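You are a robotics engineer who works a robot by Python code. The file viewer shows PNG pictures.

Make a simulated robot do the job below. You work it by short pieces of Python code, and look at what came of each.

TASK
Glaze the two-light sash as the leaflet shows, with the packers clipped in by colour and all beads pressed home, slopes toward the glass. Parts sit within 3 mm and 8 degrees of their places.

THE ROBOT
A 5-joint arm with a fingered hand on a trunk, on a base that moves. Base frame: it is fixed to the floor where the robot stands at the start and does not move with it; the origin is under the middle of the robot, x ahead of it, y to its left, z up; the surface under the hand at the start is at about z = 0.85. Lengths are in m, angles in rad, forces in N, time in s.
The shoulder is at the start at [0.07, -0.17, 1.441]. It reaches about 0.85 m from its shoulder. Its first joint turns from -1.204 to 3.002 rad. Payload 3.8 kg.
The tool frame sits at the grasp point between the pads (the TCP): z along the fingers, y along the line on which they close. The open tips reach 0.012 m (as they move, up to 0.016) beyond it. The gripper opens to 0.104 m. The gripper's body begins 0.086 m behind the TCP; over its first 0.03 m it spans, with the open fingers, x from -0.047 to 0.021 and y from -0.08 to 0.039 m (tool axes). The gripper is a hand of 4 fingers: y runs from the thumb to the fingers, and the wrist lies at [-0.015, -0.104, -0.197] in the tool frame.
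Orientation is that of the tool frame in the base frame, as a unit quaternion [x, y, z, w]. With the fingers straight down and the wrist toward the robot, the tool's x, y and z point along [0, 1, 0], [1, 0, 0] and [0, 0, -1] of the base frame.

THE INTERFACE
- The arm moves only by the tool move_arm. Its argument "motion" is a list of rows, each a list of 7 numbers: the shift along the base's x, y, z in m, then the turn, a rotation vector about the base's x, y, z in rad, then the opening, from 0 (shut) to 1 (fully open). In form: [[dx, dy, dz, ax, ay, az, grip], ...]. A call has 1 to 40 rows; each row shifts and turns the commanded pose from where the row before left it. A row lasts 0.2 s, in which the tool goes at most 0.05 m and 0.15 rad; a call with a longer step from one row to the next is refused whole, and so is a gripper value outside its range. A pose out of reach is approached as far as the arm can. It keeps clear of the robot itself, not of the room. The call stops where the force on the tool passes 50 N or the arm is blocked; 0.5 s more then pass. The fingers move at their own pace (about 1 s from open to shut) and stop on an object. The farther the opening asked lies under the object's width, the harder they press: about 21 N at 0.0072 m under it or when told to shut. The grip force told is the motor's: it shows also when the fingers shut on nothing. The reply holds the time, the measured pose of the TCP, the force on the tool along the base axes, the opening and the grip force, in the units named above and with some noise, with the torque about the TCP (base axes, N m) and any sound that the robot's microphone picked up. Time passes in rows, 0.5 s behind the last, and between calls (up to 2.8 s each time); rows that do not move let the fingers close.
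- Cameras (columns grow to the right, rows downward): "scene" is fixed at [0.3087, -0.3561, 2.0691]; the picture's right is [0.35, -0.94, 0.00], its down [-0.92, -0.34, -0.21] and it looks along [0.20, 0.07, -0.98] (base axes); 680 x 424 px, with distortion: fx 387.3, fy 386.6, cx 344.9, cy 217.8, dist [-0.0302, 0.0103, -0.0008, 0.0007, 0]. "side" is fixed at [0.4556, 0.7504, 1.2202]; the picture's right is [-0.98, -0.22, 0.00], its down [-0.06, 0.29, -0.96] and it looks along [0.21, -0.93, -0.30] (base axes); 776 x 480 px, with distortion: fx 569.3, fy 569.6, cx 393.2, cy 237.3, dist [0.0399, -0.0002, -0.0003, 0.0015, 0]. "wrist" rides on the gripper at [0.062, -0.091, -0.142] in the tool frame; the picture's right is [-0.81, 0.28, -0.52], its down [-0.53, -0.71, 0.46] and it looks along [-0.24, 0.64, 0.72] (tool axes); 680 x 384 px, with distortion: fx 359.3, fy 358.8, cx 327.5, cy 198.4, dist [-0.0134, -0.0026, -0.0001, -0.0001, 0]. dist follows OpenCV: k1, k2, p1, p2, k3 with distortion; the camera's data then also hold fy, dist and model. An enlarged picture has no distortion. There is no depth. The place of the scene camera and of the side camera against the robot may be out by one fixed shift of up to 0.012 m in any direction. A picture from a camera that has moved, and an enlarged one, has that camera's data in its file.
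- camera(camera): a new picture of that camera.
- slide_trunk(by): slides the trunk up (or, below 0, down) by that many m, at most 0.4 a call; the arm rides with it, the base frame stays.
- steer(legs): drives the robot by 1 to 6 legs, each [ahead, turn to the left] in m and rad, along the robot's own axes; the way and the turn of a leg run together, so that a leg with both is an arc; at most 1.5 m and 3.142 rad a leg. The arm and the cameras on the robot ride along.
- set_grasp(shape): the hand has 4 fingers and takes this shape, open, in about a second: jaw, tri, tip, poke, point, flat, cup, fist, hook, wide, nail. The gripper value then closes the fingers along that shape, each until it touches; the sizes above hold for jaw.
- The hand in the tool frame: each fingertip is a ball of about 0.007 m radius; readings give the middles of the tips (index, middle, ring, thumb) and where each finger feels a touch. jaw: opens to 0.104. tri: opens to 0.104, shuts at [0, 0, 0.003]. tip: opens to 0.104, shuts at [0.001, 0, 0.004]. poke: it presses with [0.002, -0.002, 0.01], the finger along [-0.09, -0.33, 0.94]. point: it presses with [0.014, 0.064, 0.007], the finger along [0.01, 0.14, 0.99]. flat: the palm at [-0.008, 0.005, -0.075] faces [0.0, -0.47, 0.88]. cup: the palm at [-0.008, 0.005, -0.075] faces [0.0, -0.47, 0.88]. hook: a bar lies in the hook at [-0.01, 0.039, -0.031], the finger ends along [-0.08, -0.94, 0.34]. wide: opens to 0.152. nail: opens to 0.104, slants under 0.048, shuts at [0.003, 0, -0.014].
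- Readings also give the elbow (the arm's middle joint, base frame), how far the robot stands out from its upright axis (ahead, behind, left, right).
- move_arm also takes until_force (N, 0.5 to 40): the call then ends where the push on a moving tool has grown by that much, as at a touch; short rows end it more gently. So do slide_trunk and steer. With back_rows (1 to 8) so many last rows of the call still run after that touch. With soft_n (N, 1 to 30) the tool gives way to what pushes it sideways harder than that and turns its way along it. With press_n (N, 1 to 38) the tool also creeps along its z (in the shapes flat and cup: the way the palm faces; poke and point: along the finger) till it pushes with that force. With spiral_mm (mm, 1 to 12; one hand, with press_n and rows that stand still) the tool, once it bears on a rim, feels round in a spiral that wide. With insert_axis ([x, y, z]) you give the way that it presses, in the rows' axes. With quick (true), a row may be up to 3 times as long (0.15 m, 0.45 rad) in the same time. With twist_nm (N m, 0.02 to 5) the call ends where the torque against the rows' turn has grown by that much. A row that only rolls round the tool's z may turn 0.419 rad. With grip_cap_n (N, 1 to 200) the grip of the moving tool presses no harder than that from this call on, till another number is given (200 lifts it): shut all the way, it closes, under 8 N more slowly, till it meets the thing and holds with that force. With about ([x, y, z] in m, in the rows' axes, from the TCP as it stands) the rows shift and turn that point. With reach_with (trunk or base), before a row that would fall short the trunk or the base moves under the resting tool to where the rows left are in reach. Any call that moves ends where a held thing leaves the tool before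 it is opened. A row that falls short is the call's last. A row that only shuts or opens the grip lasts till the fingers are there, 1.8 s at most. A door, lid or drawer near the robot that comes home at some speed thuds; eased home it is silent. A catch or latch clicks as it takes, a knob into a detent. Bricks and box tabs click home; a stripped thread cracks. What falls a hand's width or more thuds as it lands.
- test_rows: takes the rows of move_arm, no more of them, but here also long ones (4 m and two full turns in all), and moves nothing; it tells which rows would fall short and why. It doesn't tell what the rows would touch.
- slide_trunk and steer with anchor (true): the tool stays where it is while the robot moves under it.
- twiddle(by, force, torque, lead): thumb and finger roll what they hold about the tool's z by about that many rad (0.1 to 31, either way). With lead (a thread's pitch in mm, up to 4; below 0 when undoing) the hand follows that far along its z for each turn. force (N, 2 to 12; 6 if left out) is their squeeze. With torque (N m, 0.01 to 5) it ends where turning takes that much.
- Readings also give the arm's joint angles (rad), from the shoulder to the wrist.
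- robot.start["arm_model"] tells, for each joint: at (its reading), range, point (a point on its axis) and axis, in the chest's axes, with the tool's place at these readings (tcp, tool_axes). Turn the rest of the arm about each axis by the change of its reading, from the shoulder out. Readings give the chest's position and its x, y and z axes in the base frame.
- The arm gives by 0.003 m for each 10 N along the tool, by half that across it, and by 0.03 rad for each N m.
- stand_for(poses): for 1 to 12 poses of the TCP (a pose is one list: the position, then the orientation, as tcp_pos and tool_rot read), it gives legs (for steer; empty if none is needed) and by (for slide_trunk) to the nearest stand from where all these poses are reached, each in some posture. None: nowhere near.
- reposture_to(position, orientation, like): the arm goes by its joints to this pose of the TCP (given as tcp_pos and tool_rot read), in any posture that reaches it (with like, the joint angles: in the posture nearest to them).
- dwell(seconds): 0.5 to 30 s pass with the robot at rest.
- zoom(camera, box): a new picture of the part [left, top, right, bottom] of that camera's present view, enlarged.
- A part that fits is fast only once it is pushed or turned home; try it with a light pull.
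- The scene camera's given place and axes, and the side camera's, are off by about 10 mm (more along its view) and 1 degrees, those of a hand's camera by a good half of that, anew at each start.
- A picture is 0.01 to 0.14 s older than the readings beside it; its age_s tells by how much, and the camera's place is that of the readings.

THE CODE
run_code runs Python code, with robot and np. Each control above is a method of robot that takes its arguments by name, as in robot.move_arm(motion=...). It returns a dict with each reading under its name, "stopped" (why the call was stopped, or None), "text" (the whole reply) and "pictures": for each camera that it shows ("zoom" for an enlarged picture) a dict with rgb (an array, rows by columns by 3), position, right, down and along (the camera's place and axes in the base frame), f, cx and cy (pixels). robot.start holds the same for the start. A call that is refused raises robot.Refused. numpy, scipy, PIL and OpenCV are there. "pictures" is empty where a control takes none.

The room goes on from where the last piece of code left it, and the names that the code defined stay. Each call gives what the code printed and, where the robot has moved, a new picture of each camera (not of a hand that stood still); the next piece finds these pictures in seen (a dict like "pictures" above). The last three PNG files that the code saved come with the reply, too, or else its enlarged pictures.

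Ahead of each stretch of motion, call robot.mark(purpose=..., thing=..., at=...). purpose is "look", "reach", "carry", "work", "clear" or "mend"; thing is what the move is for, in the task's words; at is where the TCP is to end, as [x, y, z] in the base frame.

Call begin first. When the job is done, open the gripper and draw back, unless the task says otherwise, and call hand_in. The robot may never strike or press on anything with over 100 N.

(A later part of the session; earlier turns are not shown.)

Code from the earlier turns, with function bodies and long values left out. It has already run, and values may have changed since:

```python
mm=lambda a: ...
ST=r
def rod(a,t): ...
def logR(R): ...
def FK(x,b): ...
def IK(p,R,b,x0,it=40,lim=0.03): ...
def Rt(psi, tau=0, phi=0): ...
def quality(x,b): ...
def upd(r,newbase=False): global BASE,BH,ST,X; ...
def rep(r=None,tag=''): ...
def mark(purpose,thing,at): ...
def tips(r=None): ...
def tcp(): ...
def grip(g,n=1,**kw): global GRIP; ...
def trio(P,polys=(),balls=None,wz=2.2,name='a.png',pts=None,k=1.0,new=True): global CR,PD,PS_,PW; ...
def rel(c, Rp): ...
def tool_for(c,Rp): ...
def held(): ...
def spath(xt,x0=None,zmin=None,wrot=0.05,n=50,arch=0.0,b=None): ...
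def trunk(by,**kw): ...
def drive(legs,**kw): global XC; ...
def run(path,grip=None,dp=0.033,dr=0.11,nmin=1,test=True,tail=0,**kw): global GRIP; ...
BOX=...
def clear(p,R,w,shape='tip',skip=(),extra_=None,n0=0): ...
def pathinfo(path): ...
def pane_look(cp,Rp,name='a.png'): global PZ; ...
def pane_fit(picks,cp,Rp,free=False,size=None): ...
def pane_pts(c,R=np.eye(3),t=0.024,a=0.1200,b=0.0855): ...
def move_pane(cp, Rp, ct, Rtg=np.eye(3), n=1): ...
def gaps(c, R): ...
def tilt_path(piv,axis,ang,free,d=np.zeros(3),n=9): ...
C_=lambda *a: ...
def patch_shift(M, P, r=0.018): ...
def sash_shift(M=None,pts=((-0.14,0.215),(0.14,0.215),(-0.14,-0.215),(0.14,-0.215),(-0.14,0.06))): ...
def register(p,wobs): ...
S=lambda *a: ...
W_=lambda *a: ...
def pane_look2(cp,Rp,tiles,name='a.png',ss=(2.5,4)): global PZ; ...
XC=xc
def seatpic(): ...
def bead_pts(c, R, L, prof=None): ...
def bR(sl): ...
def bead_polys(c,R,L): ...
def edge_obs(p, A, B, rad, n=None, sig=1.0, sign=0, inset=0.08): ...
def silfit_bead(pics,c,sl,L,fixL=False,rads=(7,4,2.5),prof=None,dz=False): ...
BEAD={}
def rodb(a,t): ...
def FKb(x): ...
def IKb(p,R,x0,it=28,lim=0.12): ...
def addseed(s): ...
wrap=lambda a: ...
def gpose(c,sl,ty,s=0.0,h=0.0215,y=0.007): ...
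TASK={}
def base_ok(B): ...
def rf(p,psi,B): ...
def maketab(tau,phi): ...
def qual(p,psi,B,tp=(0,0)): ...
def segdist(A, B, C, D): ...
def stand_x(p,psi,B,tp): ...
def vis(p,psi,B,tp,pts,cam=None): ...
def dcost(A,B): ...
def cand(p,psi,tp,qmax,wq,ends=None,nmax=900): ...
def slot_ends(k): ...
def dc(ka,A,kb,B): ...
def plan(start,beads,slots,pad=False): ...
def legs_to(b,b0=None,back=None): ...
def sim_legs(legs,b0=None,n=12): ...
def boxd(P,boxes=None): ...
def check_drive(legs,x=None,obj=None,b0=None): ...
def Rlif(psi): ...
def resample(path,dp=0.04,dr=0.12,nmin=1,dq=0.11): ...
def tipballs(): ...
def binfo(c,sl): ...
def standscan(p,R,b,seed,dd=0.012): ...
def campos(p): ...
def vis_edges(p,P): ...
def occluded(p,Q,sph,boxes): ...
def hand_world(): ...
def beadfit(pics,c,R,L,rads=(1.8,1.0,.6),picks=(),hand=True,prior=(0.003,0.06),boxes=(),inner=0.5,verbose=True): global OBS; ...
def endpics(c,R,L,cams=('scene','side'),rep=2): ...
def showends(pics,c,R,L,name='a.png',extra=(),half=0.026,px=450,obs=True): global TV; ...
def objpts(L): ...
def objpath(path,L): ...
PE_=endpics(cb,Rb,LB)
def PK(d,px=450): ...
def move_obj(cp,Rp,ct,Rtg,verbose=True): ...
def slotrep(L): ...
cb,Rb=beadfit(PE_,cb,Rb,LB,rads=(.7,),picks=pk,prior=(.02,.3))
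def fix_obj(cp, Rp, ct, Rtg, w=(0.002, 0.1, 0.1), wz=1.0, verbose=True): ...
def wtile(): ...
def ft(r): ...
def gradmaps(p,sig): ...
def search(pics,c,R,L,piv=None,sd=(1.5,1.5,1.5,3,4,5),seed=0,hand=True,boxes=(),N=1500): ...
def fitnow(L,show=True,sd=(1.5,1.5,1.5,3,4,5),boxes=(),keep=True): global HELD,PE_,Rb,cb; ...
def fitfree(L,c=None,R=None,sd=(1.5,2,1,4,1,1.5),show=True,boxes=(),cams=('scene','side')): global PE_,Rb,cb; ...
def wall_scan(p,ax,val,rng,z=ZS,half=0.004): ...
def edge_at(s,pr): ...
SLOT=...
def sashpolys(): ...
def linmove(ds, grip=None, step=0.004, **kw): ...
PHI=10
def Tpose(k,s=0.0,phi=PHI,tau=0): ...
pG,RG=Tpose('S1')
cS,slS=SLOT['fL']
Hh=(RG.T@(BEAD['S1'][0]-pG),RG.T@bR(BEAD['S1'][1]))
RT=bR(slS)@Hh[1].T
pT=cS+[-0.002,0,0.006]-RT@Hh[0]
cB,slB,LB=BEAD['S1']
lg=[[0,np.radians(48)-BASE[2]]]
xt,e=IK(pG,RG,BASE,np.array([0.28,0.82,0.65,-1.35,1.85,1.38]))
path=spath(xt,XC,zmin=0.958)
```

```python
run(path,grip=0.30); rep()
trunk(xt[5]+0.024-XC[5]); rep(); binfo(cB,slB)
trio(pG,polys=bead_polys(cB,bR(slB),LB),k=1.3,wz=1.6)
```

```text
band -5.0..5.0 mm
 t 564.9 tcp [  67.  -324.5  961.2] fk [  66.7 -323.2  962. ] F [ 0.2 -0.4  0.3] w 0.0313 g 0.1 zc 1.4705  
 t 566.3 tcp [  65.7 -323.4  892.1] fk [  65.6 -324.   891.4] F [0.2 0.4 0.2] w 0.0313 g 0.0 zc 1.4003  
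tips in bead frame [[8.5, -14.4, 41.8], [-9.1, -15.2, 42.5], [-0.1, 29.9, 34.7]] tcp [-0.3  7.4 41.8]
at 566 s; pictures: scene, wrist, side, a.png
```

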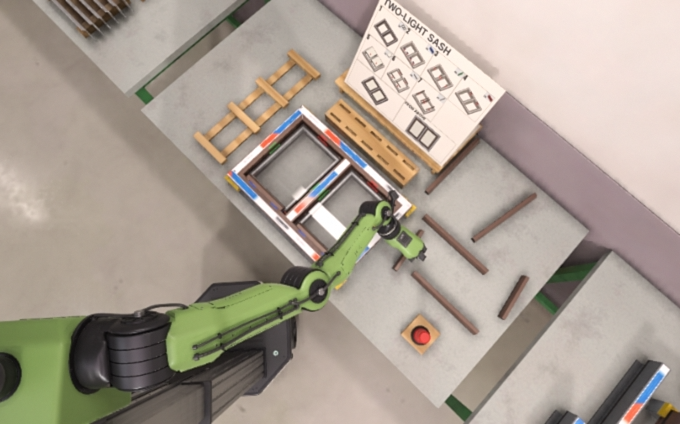

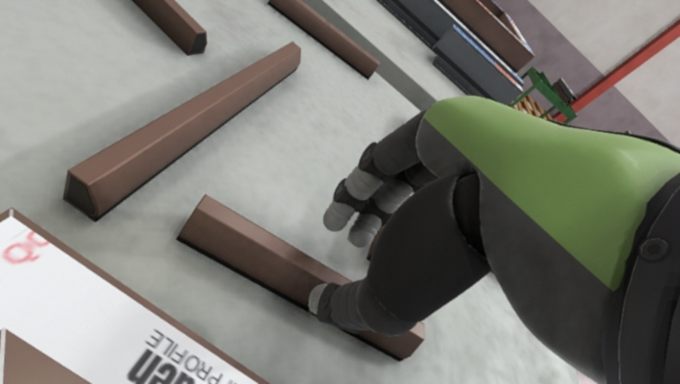

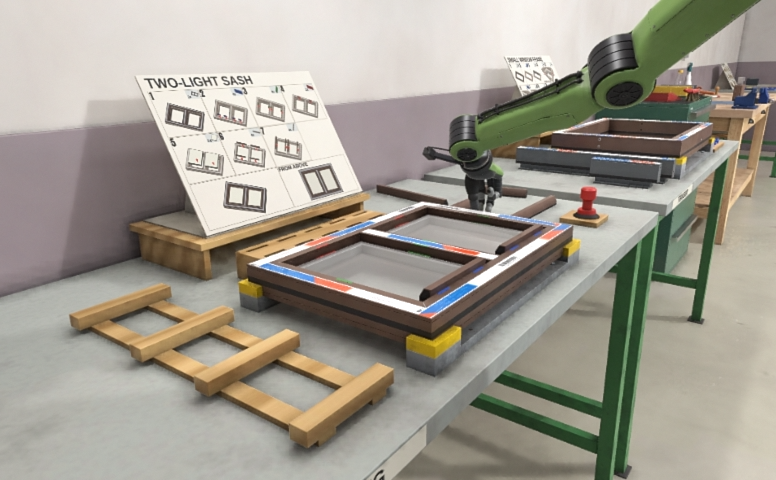

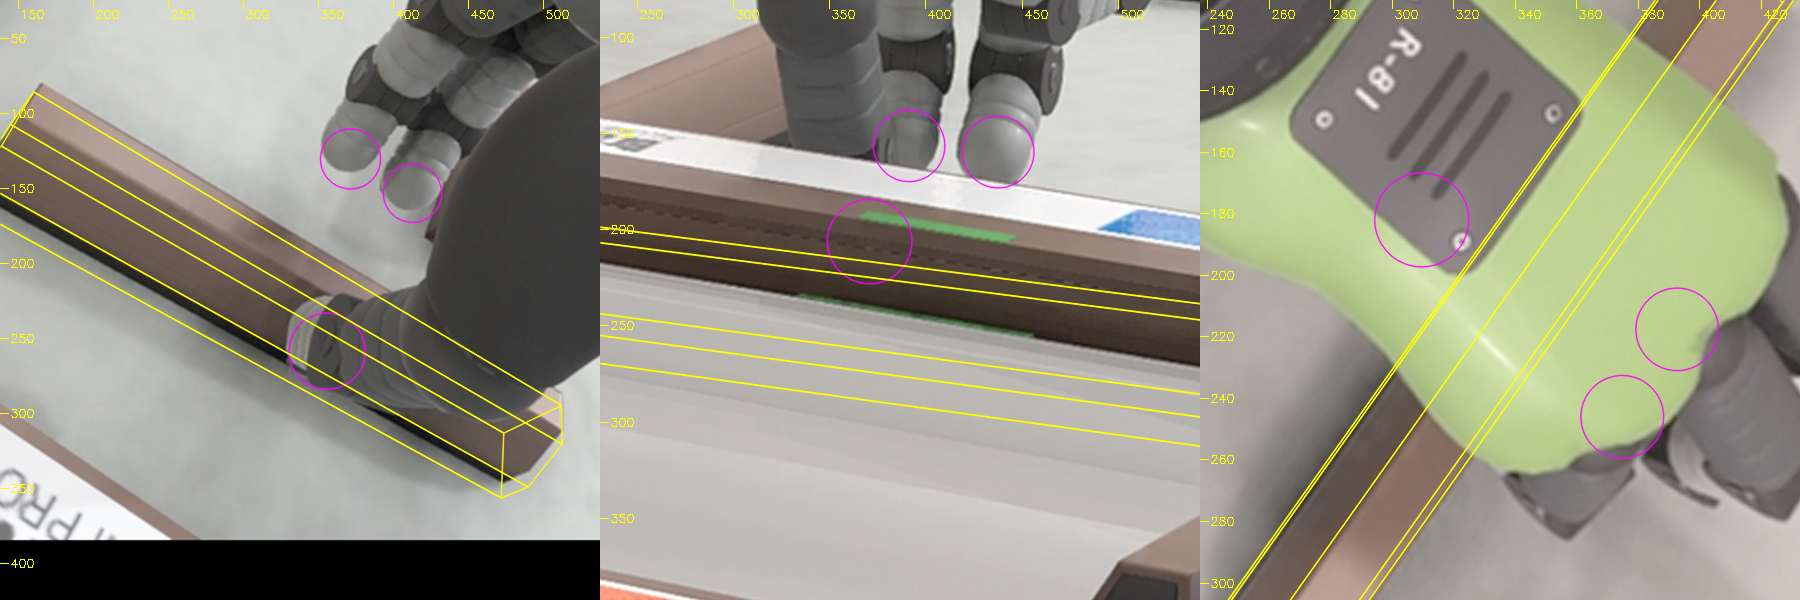

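```python
trunk(-0.0258,until_force=5); rep(); binfo(cB,slB)
grip(0.0,n=5,grip_cap_n=8); rep(); binfo(cB,slB)
trio(pG,polys=bead_polys(cB,bR(slB),LB),k=1.3,wz=1.6)
```

```text
t 568.7 tcp [  64.9 -323.4  866. ] fk [  65.4 -323.9  866.6] F [-0.7  0.6  1.3] w 0.0313 g 0.0 zc 1.3754  {'touch': [None, None, None, [0.0037, -0.0273, 0.0117]]}
tips in bead frame [[7.8, -14.3, 15.7], [-9.8, -15.1, 16.4], [-0.9, 30.0, 8.6]] tcp [-0.7  7.6 16.3]
 t 570.7 tcp [  67.4 -325.1  864.7] fk [  65.5 -324.2  865.9] F [ 0.6 -0.3 -0.1] w 0.0143 g 8.5 zc 1.3747  {'touch': [[0.0078, 0.0075, 0.0034], [-0.0085, 0.0084, 0.0028], None, [0.0004, -0.0099, 0.0041]]}
tips in bead frame [[9.7, -8.0, 12.2], [-6.9, -7.1, 13.1], [2.3, 20.5, 9.5]] tcp [ 0.4  6.4 15.3]
at 571 s; pictures: scene, wrist, side, a.png
```

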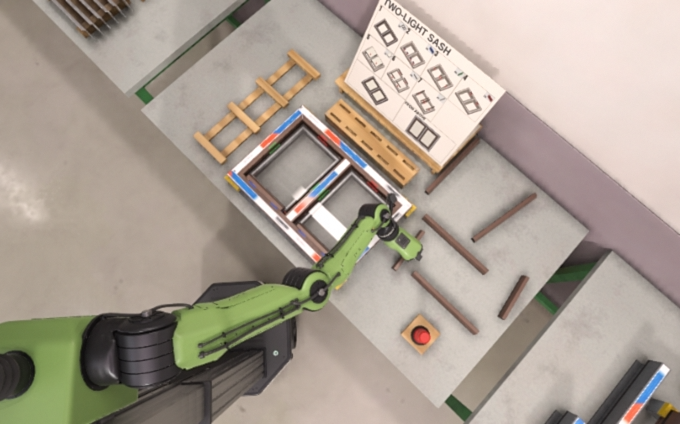

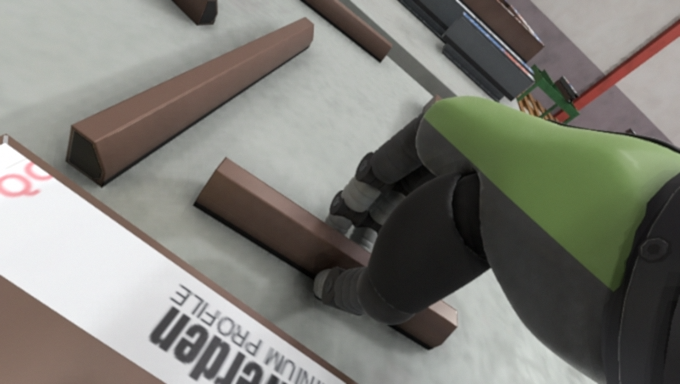

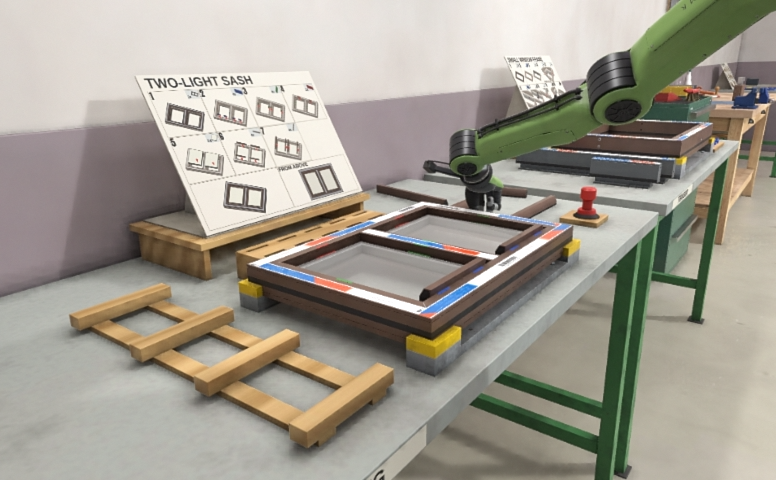

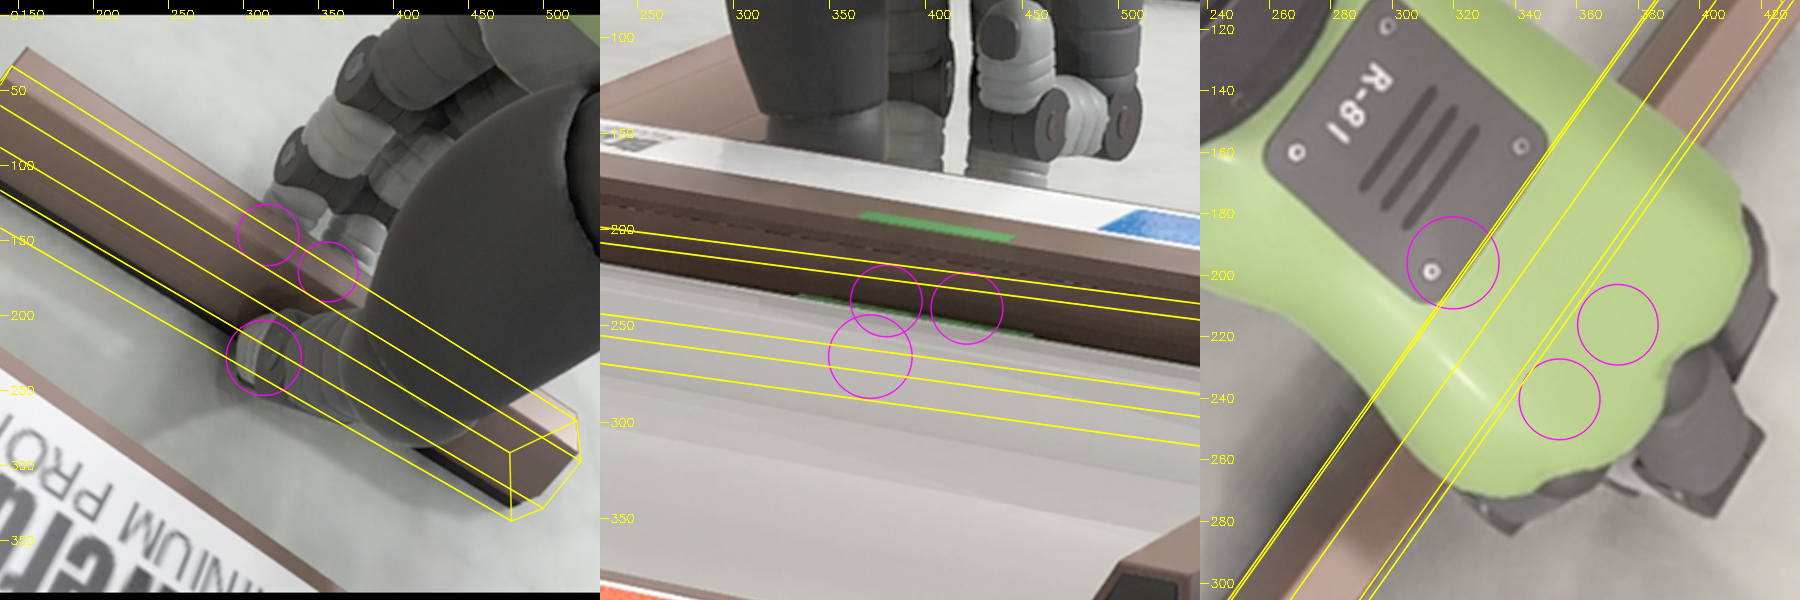

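```python
HELD=rel(cB+bR(slB)@[0,-0.001,0],bR(slB)); pT,RT=tool_for(cS+bR(slS)@[0,0.002,0],bR(slS))
mark('carry','short bead',pT+[0,0,0.008])
trunk(1.483-XC[5]); rep()
lg=[[0.158,np.radians(4)]]; bE=check_drive(lg,obj=objpts(LB)); standscan(pT,RT,[*bE[:2],np.degrees(bE[2])],[-0.15,0.79,1.72,-1.11,1.19,1.37])
drive(lg)
fitnow(LB,sd=(1,1,1,3,2,3)); ft(ST); print(np.degrees(logR(Hh[1].T@HELD[1])).round(1))
```

```text
t 572.5 tcp [  65.6 -323.7  973.6] fk [  65.5 -323.7  973.6] F [-0.3  0.5  0.2] w 0.0142 g 8.3 zc 1.482  {'touch': [[0.0082, 0.008, 0.0031], [-0.008, 0.0079, 0.0036], None, [0.0003, -0.01, 0.0042]]}
legs [[0.158, 4.0]] end [-0.543  0.072] 51.7 arm 0.154 base 0.248 obj 0.04 umax 0.261 tcp [ 185.3 -153.   974. ]
[-0.543  0.072 51.725] [-0.15  0.76  1.7  -1.12  1.19  1.38] [(1.381, 1.0), (1.373, 1.0), (1.389, 1.1), (1.39, 1.0), (1.371, 1.1)]
base [-0.5404  0.0728] 51.68
 t 574.4 tcp [ 187.4 -152.9  974.6] fk [ 187.4 -152.3  974.2] F [-0.3 -0.9 -0.4] w 0.0136 g 8.5 zc 1.4825  {'touch': [[0.0094, 0.0083, 0.0026], [-0.009, 0.0083, 0.0036], None, [-0.0004, -0.0102, 0.005]]}
search 0.803 [-1.1 -0.5 -0.8] [-1.7 -0.5  0.9]
fit n 583 med 0.07 c [ 187.6 -161.2  958.6] shift [-0.3 -0.1  0.1] turn(bead axes) [-0.38 -0.02  0.04]
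roll,pitch,yaw [ -2.31   1.07 -77.33] back foot ends (along,off wall,up) [[-288.3, 16.3, 53.2], [-255.0, -131.7, 54.7]] centre [-271.6  -57.7   53.9]
574.4 [[9.1, 12.9, 3.8], [-8.2, 12.5, 3.8], [-1.2, -14.9, 3.5]] 0.0136 8.5
[-2.1 -0.6  1.2]
at 574 s; pictures: scene, wrist, side, a.png
```

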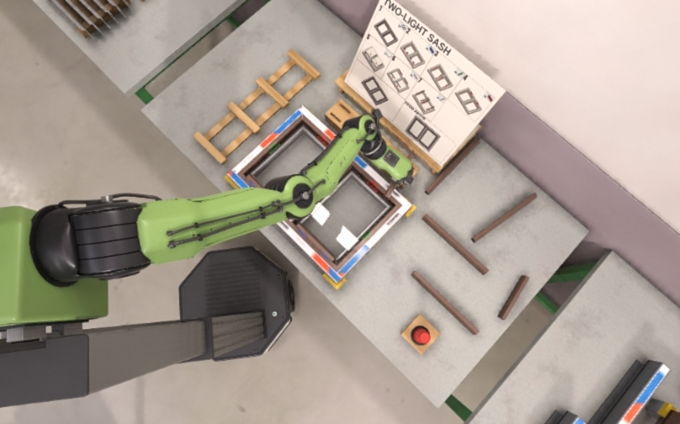

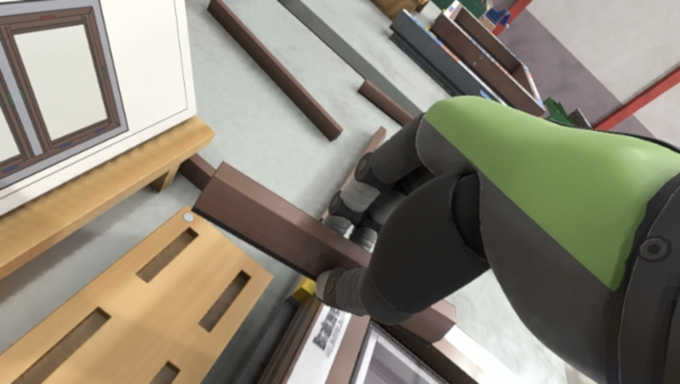

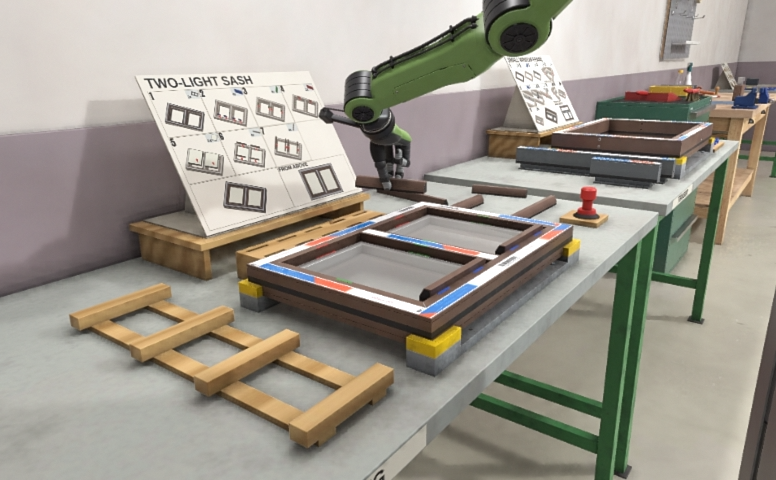

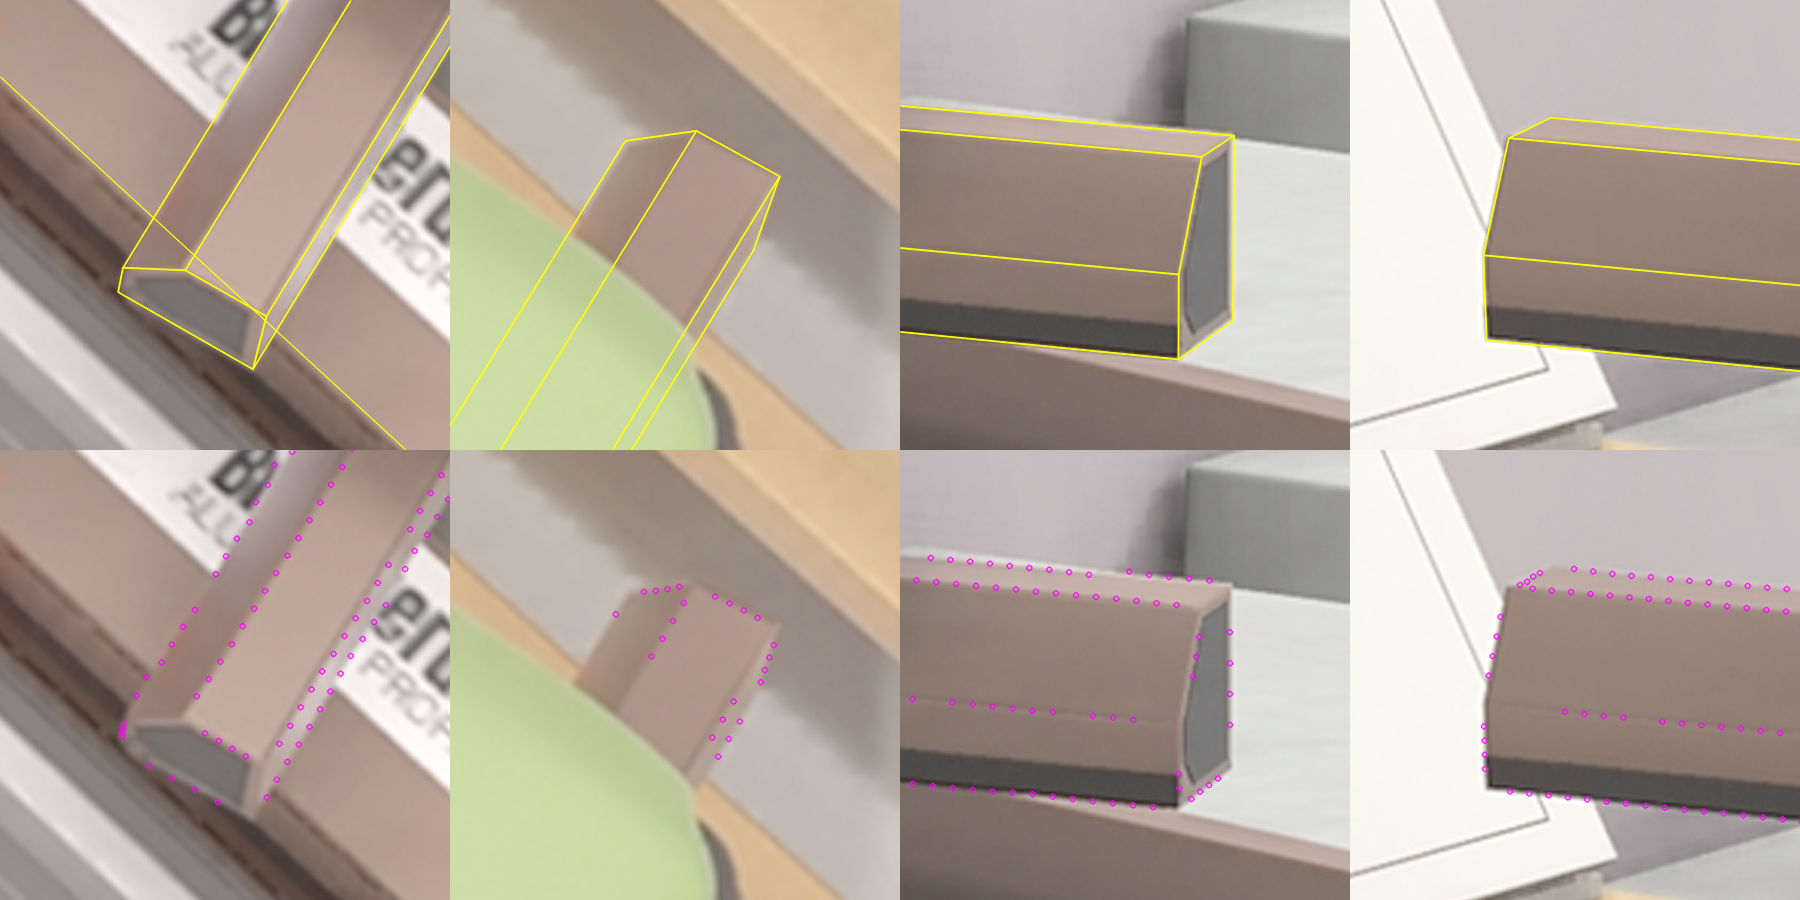

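```python
def carry_to(off,roll,seed,zmin=0.965,zh=0.9235,L=None):
    global xt
    L=L or LB; pT,RT=tool_for(cS+bR(slS)@off,bR(slS)@rod([1,0,0],np.radians(roll))); xt,e=IK(pT,RT,BASE,np.array(seed,float)); print(xt.round(3),round(e,6),np.round(quality(xt,BASE),1))
    path=spath(xt,XC,zmin=zmin); op=objpath(path,L); print(pathinfo(path),op)
    assert e<1e-4 and op[0]>0.935 and op[1]>0.008 and pathinfo(path)['clear']>0.02
    run(path); rep()
    trunk(zh-held()[0][2]); rep()
carry_to([0,0.003,0],-1,[-0.15,0.76,1.7,-1.12,1.19,1.38])
fitnow(LB,sd=(1,1,1,2,2,3)); ft(ST); binfo(cS,slS)
```

```text
[-0.134  0.739  1.696 -1.153  1.179  1.386] 0.0 [5.5 1.1]
{'zmin': 0.974, 'zmax': 1.017, 'end': [118.8, 112.3, 1017.4], 'clear': 0.152, 'tilt': 11.0, 'jump': 0.048} [0.957 0.039]
   band -5.0..5.0 mm
 t 577.8 tcp [ 117.2  110.5 1017. ] fk [ 117.4  111.4 1017.9] F [-0.3  0.7 -0.2] w 0.0119 g 8.0 zc 1.4823  {'touch': [[0.009, 0.0067, 0.0047], [-0.0089, 0.0059, 0.0053], None, [0.0, -0.0077, 0.0039]]}
 t 579.3 tcp [116.3 111.3 939.2] fk [117.1 111.  939.2] F [ 0.6  0.9 -0.9] w 0.0119 g 8.3 zc 1.4054  {'touch': [[0.0091, 0.0064, 0.0054], [-0.0076, 0.0061, 0.0047], None, [-0.0002, -0.0082, 0.0044]]}
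search 0.431 [ 2.  -1.3  0.1] [-5.   1.4 -2.7]
fit n 241 med 0.07 c [127.6 110.5 924.9] shift [ 0.2 -0.   0.7] turn(bead axes) [-2.03  0.01 -0.13]
roll,pitch,yaw [-7.97  1.38 -2.8 ] back foot ends (along,off wall,up) [[-75.7, 6.2, 21.7], [75.8, -1.5, 18.6]] centre [ 0.   2.3 20.2]
579.3 [[7.5, 11.8, 4.5], [-8.0, 10.9, 4.4], [-0.3, -14.3, 1.8]] 0.0119 8.3
tips in bead frame [[8.0, 1.1, 31.8], [-7.4, 2.3, 31.9], [0.8, 27.4, 30.5]] tcp [ 0.7 13.2 34.5]
at 579 s; pictures: scene, wrist, side, a.png
```

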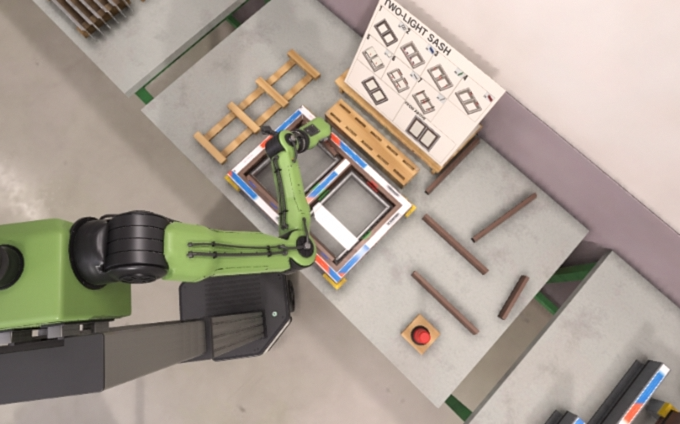

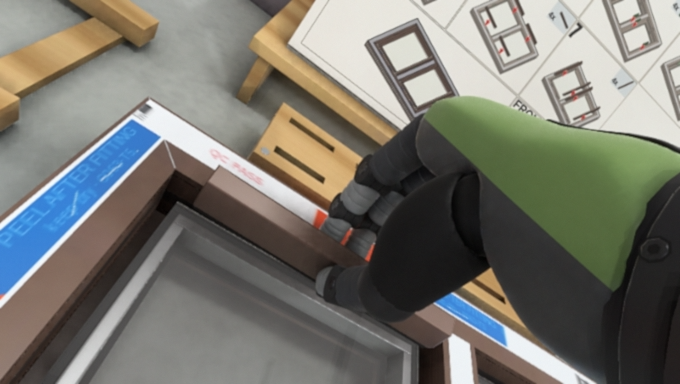

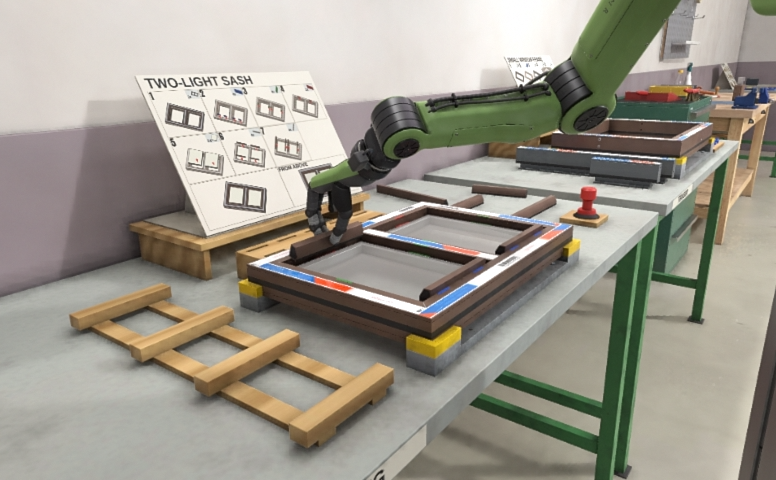

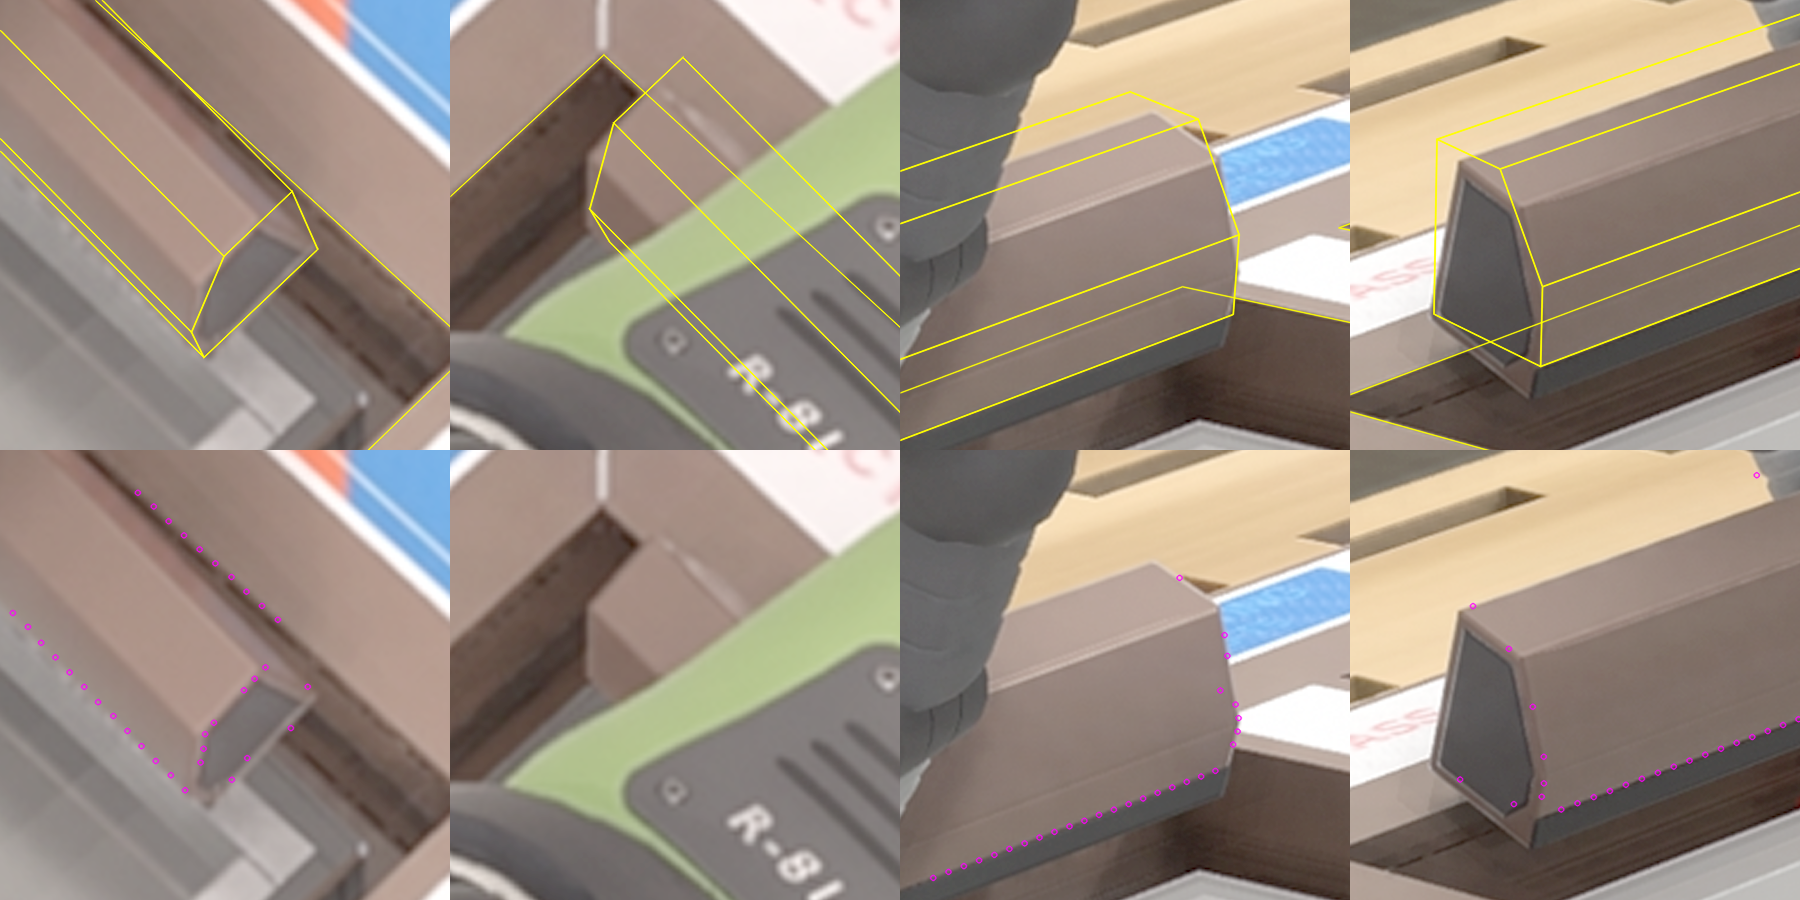

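```python
pk=PK([(2,1,1153,113),(2,2,1217,155),(2,4,1224,345),(3,5,1433,317),(3,6,1460,161),(3,7,1521,207),(3,9,1534,398),(0,0,318,247),(0,1,266,218)])
cb,Rb=beadfit(PE_,cb,Rb,LB,rads=(.7,.5),picks=pk,prior=(.02,.5)); showends(PE_,cb,Rb,LB,extra=sashpolys()); slotrep(LB); HELD=rel(cb,Rb)
print(mm((tips()[[0,1,3]]-cb)@Rb)); print(mm((bead_pts(cb,Rb,LB)-cS)@bR(slS)))
```

```text
fit n 435 med 0.13 c [128.  110.9 924.3] shift [ 0.5  0.4 -0.6] turn(bead axes) [-11.86  -0.01   0.09]
roll,pitch,yaw [-19.82   1.66  -2.56] back foot ends (along,off wall,up) [[-75.3, 5.6, 21.2], [76.2, -1.8, 18.0]] centre [ 0.4  1.9 19.6]
[[ 7.4 -4.6 11.5]
 [-8.1 -4.1 11.4]
 [-1.1 20.3 18.9]]
[[-75.3   5.6  21.2]
 [-74.5  13.   41.9]
 [-74.1  23.   38.3]
 [-74.3  25.9  24.5]
 [-74.6  22.5  15.1]
 [ 76.2  -1.8  18. ]
 [ 77.    5.6  38.7]
 [ 77.4  15.6  35.1]
 [ 77.2  18.5  21.3]
 [ 76.9  15.1  11.9]]
at 579 s; pictures: a.png
```

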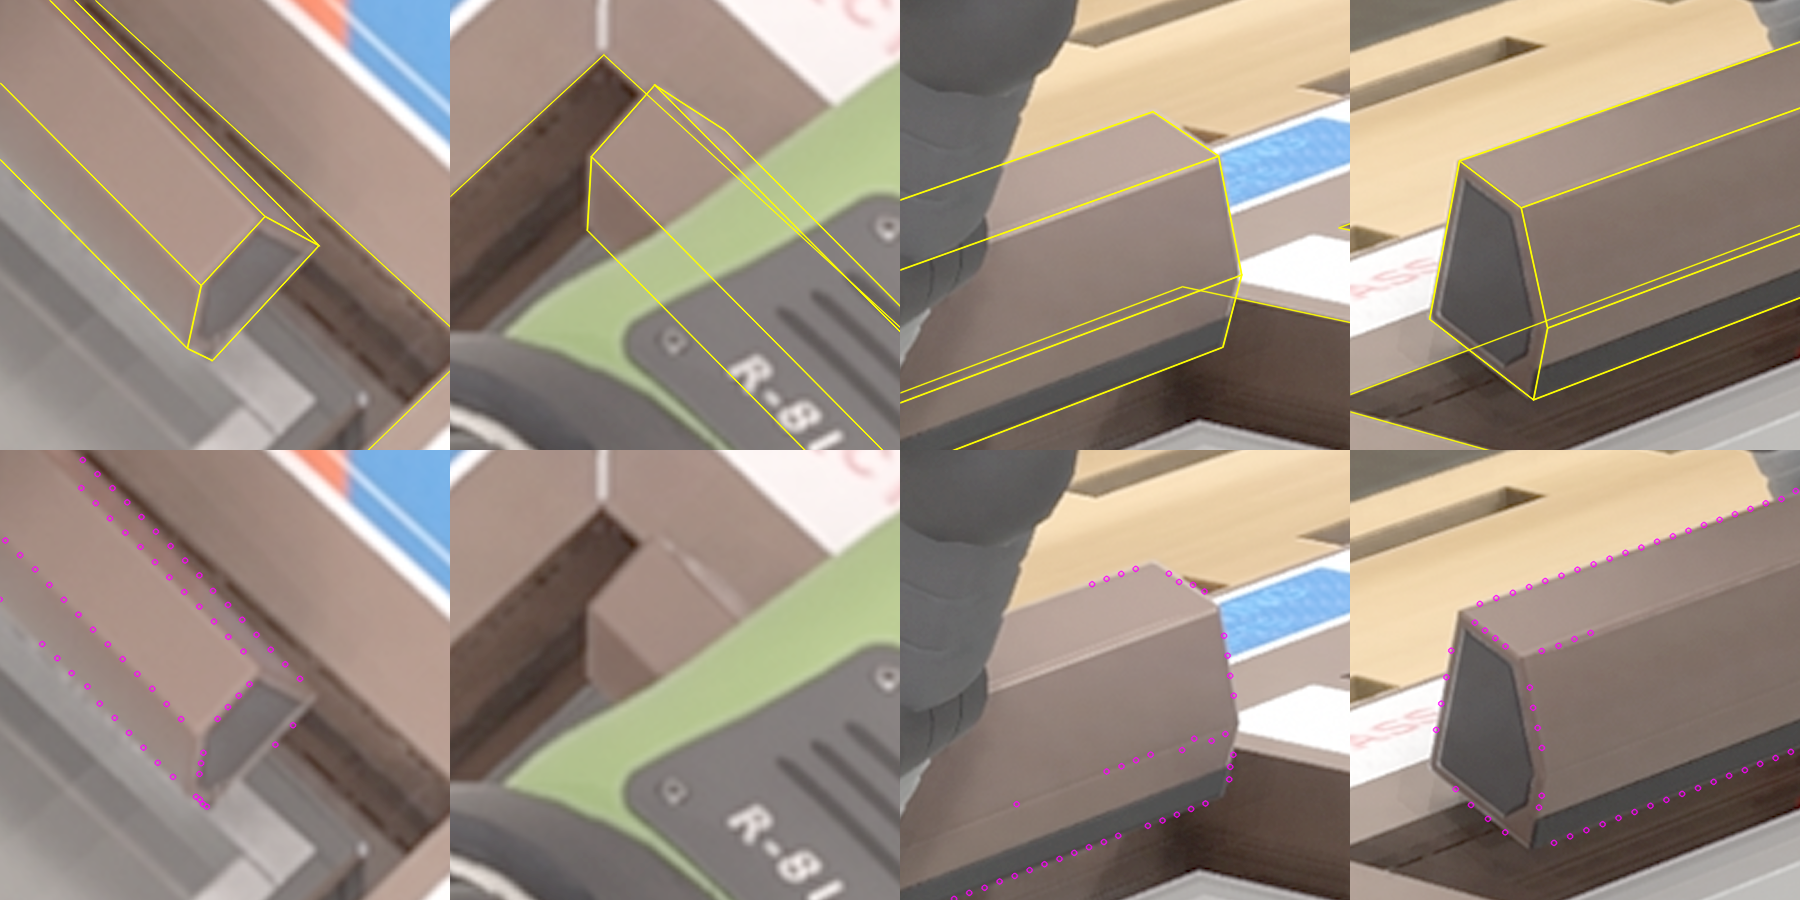

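```python
Rtg=bR(slS)@rod([1,0,0],np.radians(-19.5))
path=fix_obj(cb,Rb,cS+bR(slS)@[-0.0003,0.003,0.0196],Rtg,(.004,.05,.1),1); run(path,nmin=2); rep()
fitnow(LB,sd=(1,1,1,2,1.5,2)); ft(ST); binfo(cS,slS)
```

```text
q [-0.18  0.77  1.71 -1.08  1.2 ] err [-0.  0. -0.] rot err [-1.69  0.   -0.  ] tcp move [-1.5 -1.6 -0.3] zmin 916.6
 t 580.2 tcp [116.1 108.9 939.8] fk [115.8 108.9 939.3] F [-0.7 -1.1 -0.5] w 0.0119 g 8.3 zc 1.4059  {'touch': [[0.0086, 0.0064, 0.0052], [-0.0075, 0.0059, 0.0044], None, [0.0005, -0.007, 0.0045]]}
search 0.7 [ 0.2  0.6 -0.7] [ 0.1  0.2 -0.2]
fit n 421 med 0.1 c [126.8 109.7 924.4] shift [-0.5  0.1  0.3] turn(bead axes) [0.19 0.02 0.18]
roll,pitch,yaw [-20.83  -0.02  -0.28] back foot ends (along,off wall,up) [[-76.6, 3.5, 19.6], [75.1, 2.8, 19.8]] centre [-0.8  3.1 19.7]
580.2 [[7.5, 11.8, 4.5], [-8.0, 10.9, 4.4], [-0.3, -14.3, 1.8]] 0.0119 8.3
tips in bead frame [[6.3, 1.6, 32.9], [-9.3, 2.1, 32.6], [-2.2, 27.6, 30.8]] tcp [-1.6 14.  34.9]
at 580 s; pictures: scene, wrist, side, a.png
```

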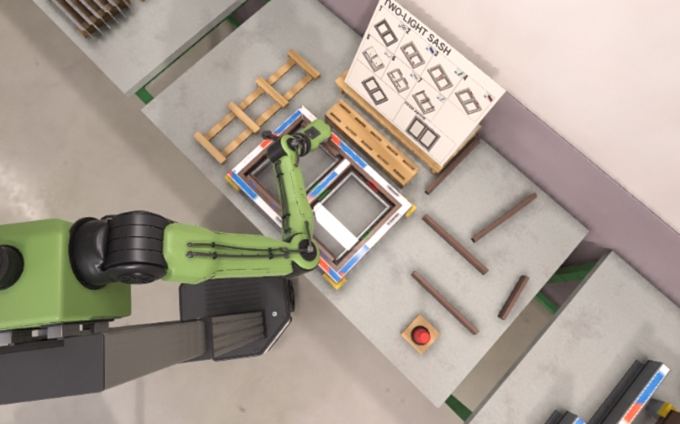

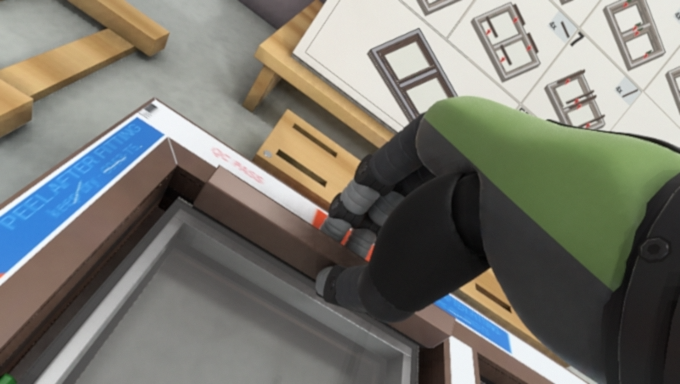

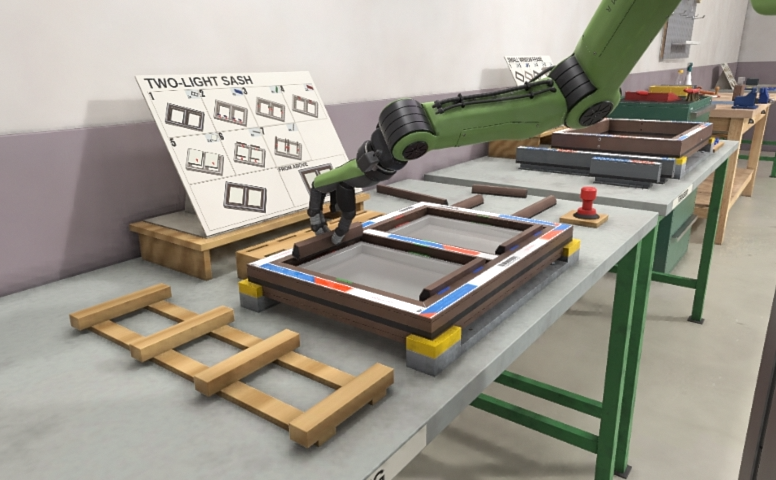

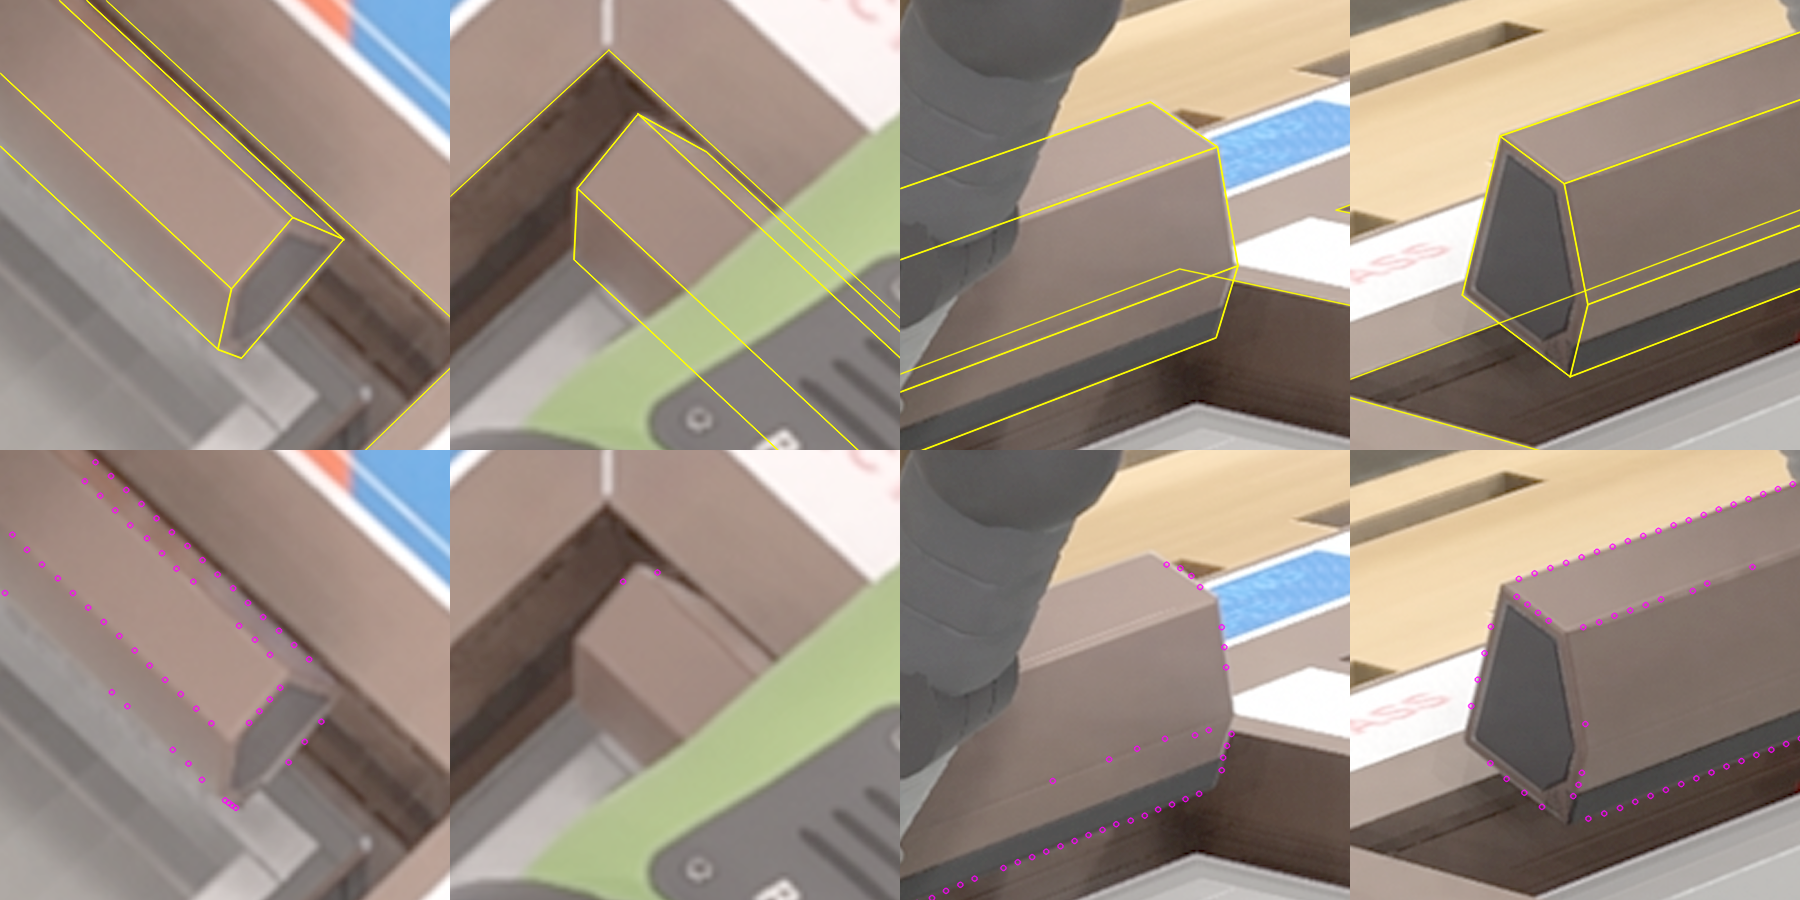

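```python
import inspect
mark('carry','short bead',tcp()-[0,0,0.013])
r=trunk(-0.014,until_force=3.5); rep(); ft(r)
fitnow(LB)
binfo(cS,slS)
```

```text
t 581.8 tcp [115.2 108.8 927.4] fk [115.7 108.8 927. ] F [-0.2  0.5 -0.8] w 0.0118 g 8.1 zc 1.3921 the force on the tool changed by as much as was asked; the commanded pose is now the measured one {'touch': [[0.0079, 0.0064, 0.0053], [-0.0077, 0.0057, 0.0062], None, [-0.0003, -0.0083, 0.004]]}
581.8 [[7.5, 11.8, 4.5], [-8.3, 11.9, 3.5], [-0.3, -14.3, 1.8]] 0.0118 8.1
search 0.768 [ 0.9 -0.7 -0.2] [0.2 0.1 0.3]
fit n 462 med 0.07 c [127.8 110.1 912.7] shift [ 0.7 -0.4  0.6] turn(bead axes) [-2.83 -0.22  0.02]
roll,pitch,yaw [-23.75  -0.05   0.03] back foot ends (along,off wall,up) [[-76.3, 2.1, 7.9], [75.5, 2.2, 8.0]] centre [-0.4  2.1  8. ]
tips in bead frame [[6.2, 2.5, 20.5], [-9.6, 2.1, 21.3], [-2.2, 28.4, 18.3]] tcp [-1.7 14.4 22.5]
at 582 s; pictures: scene, wrist, side, a.png
```

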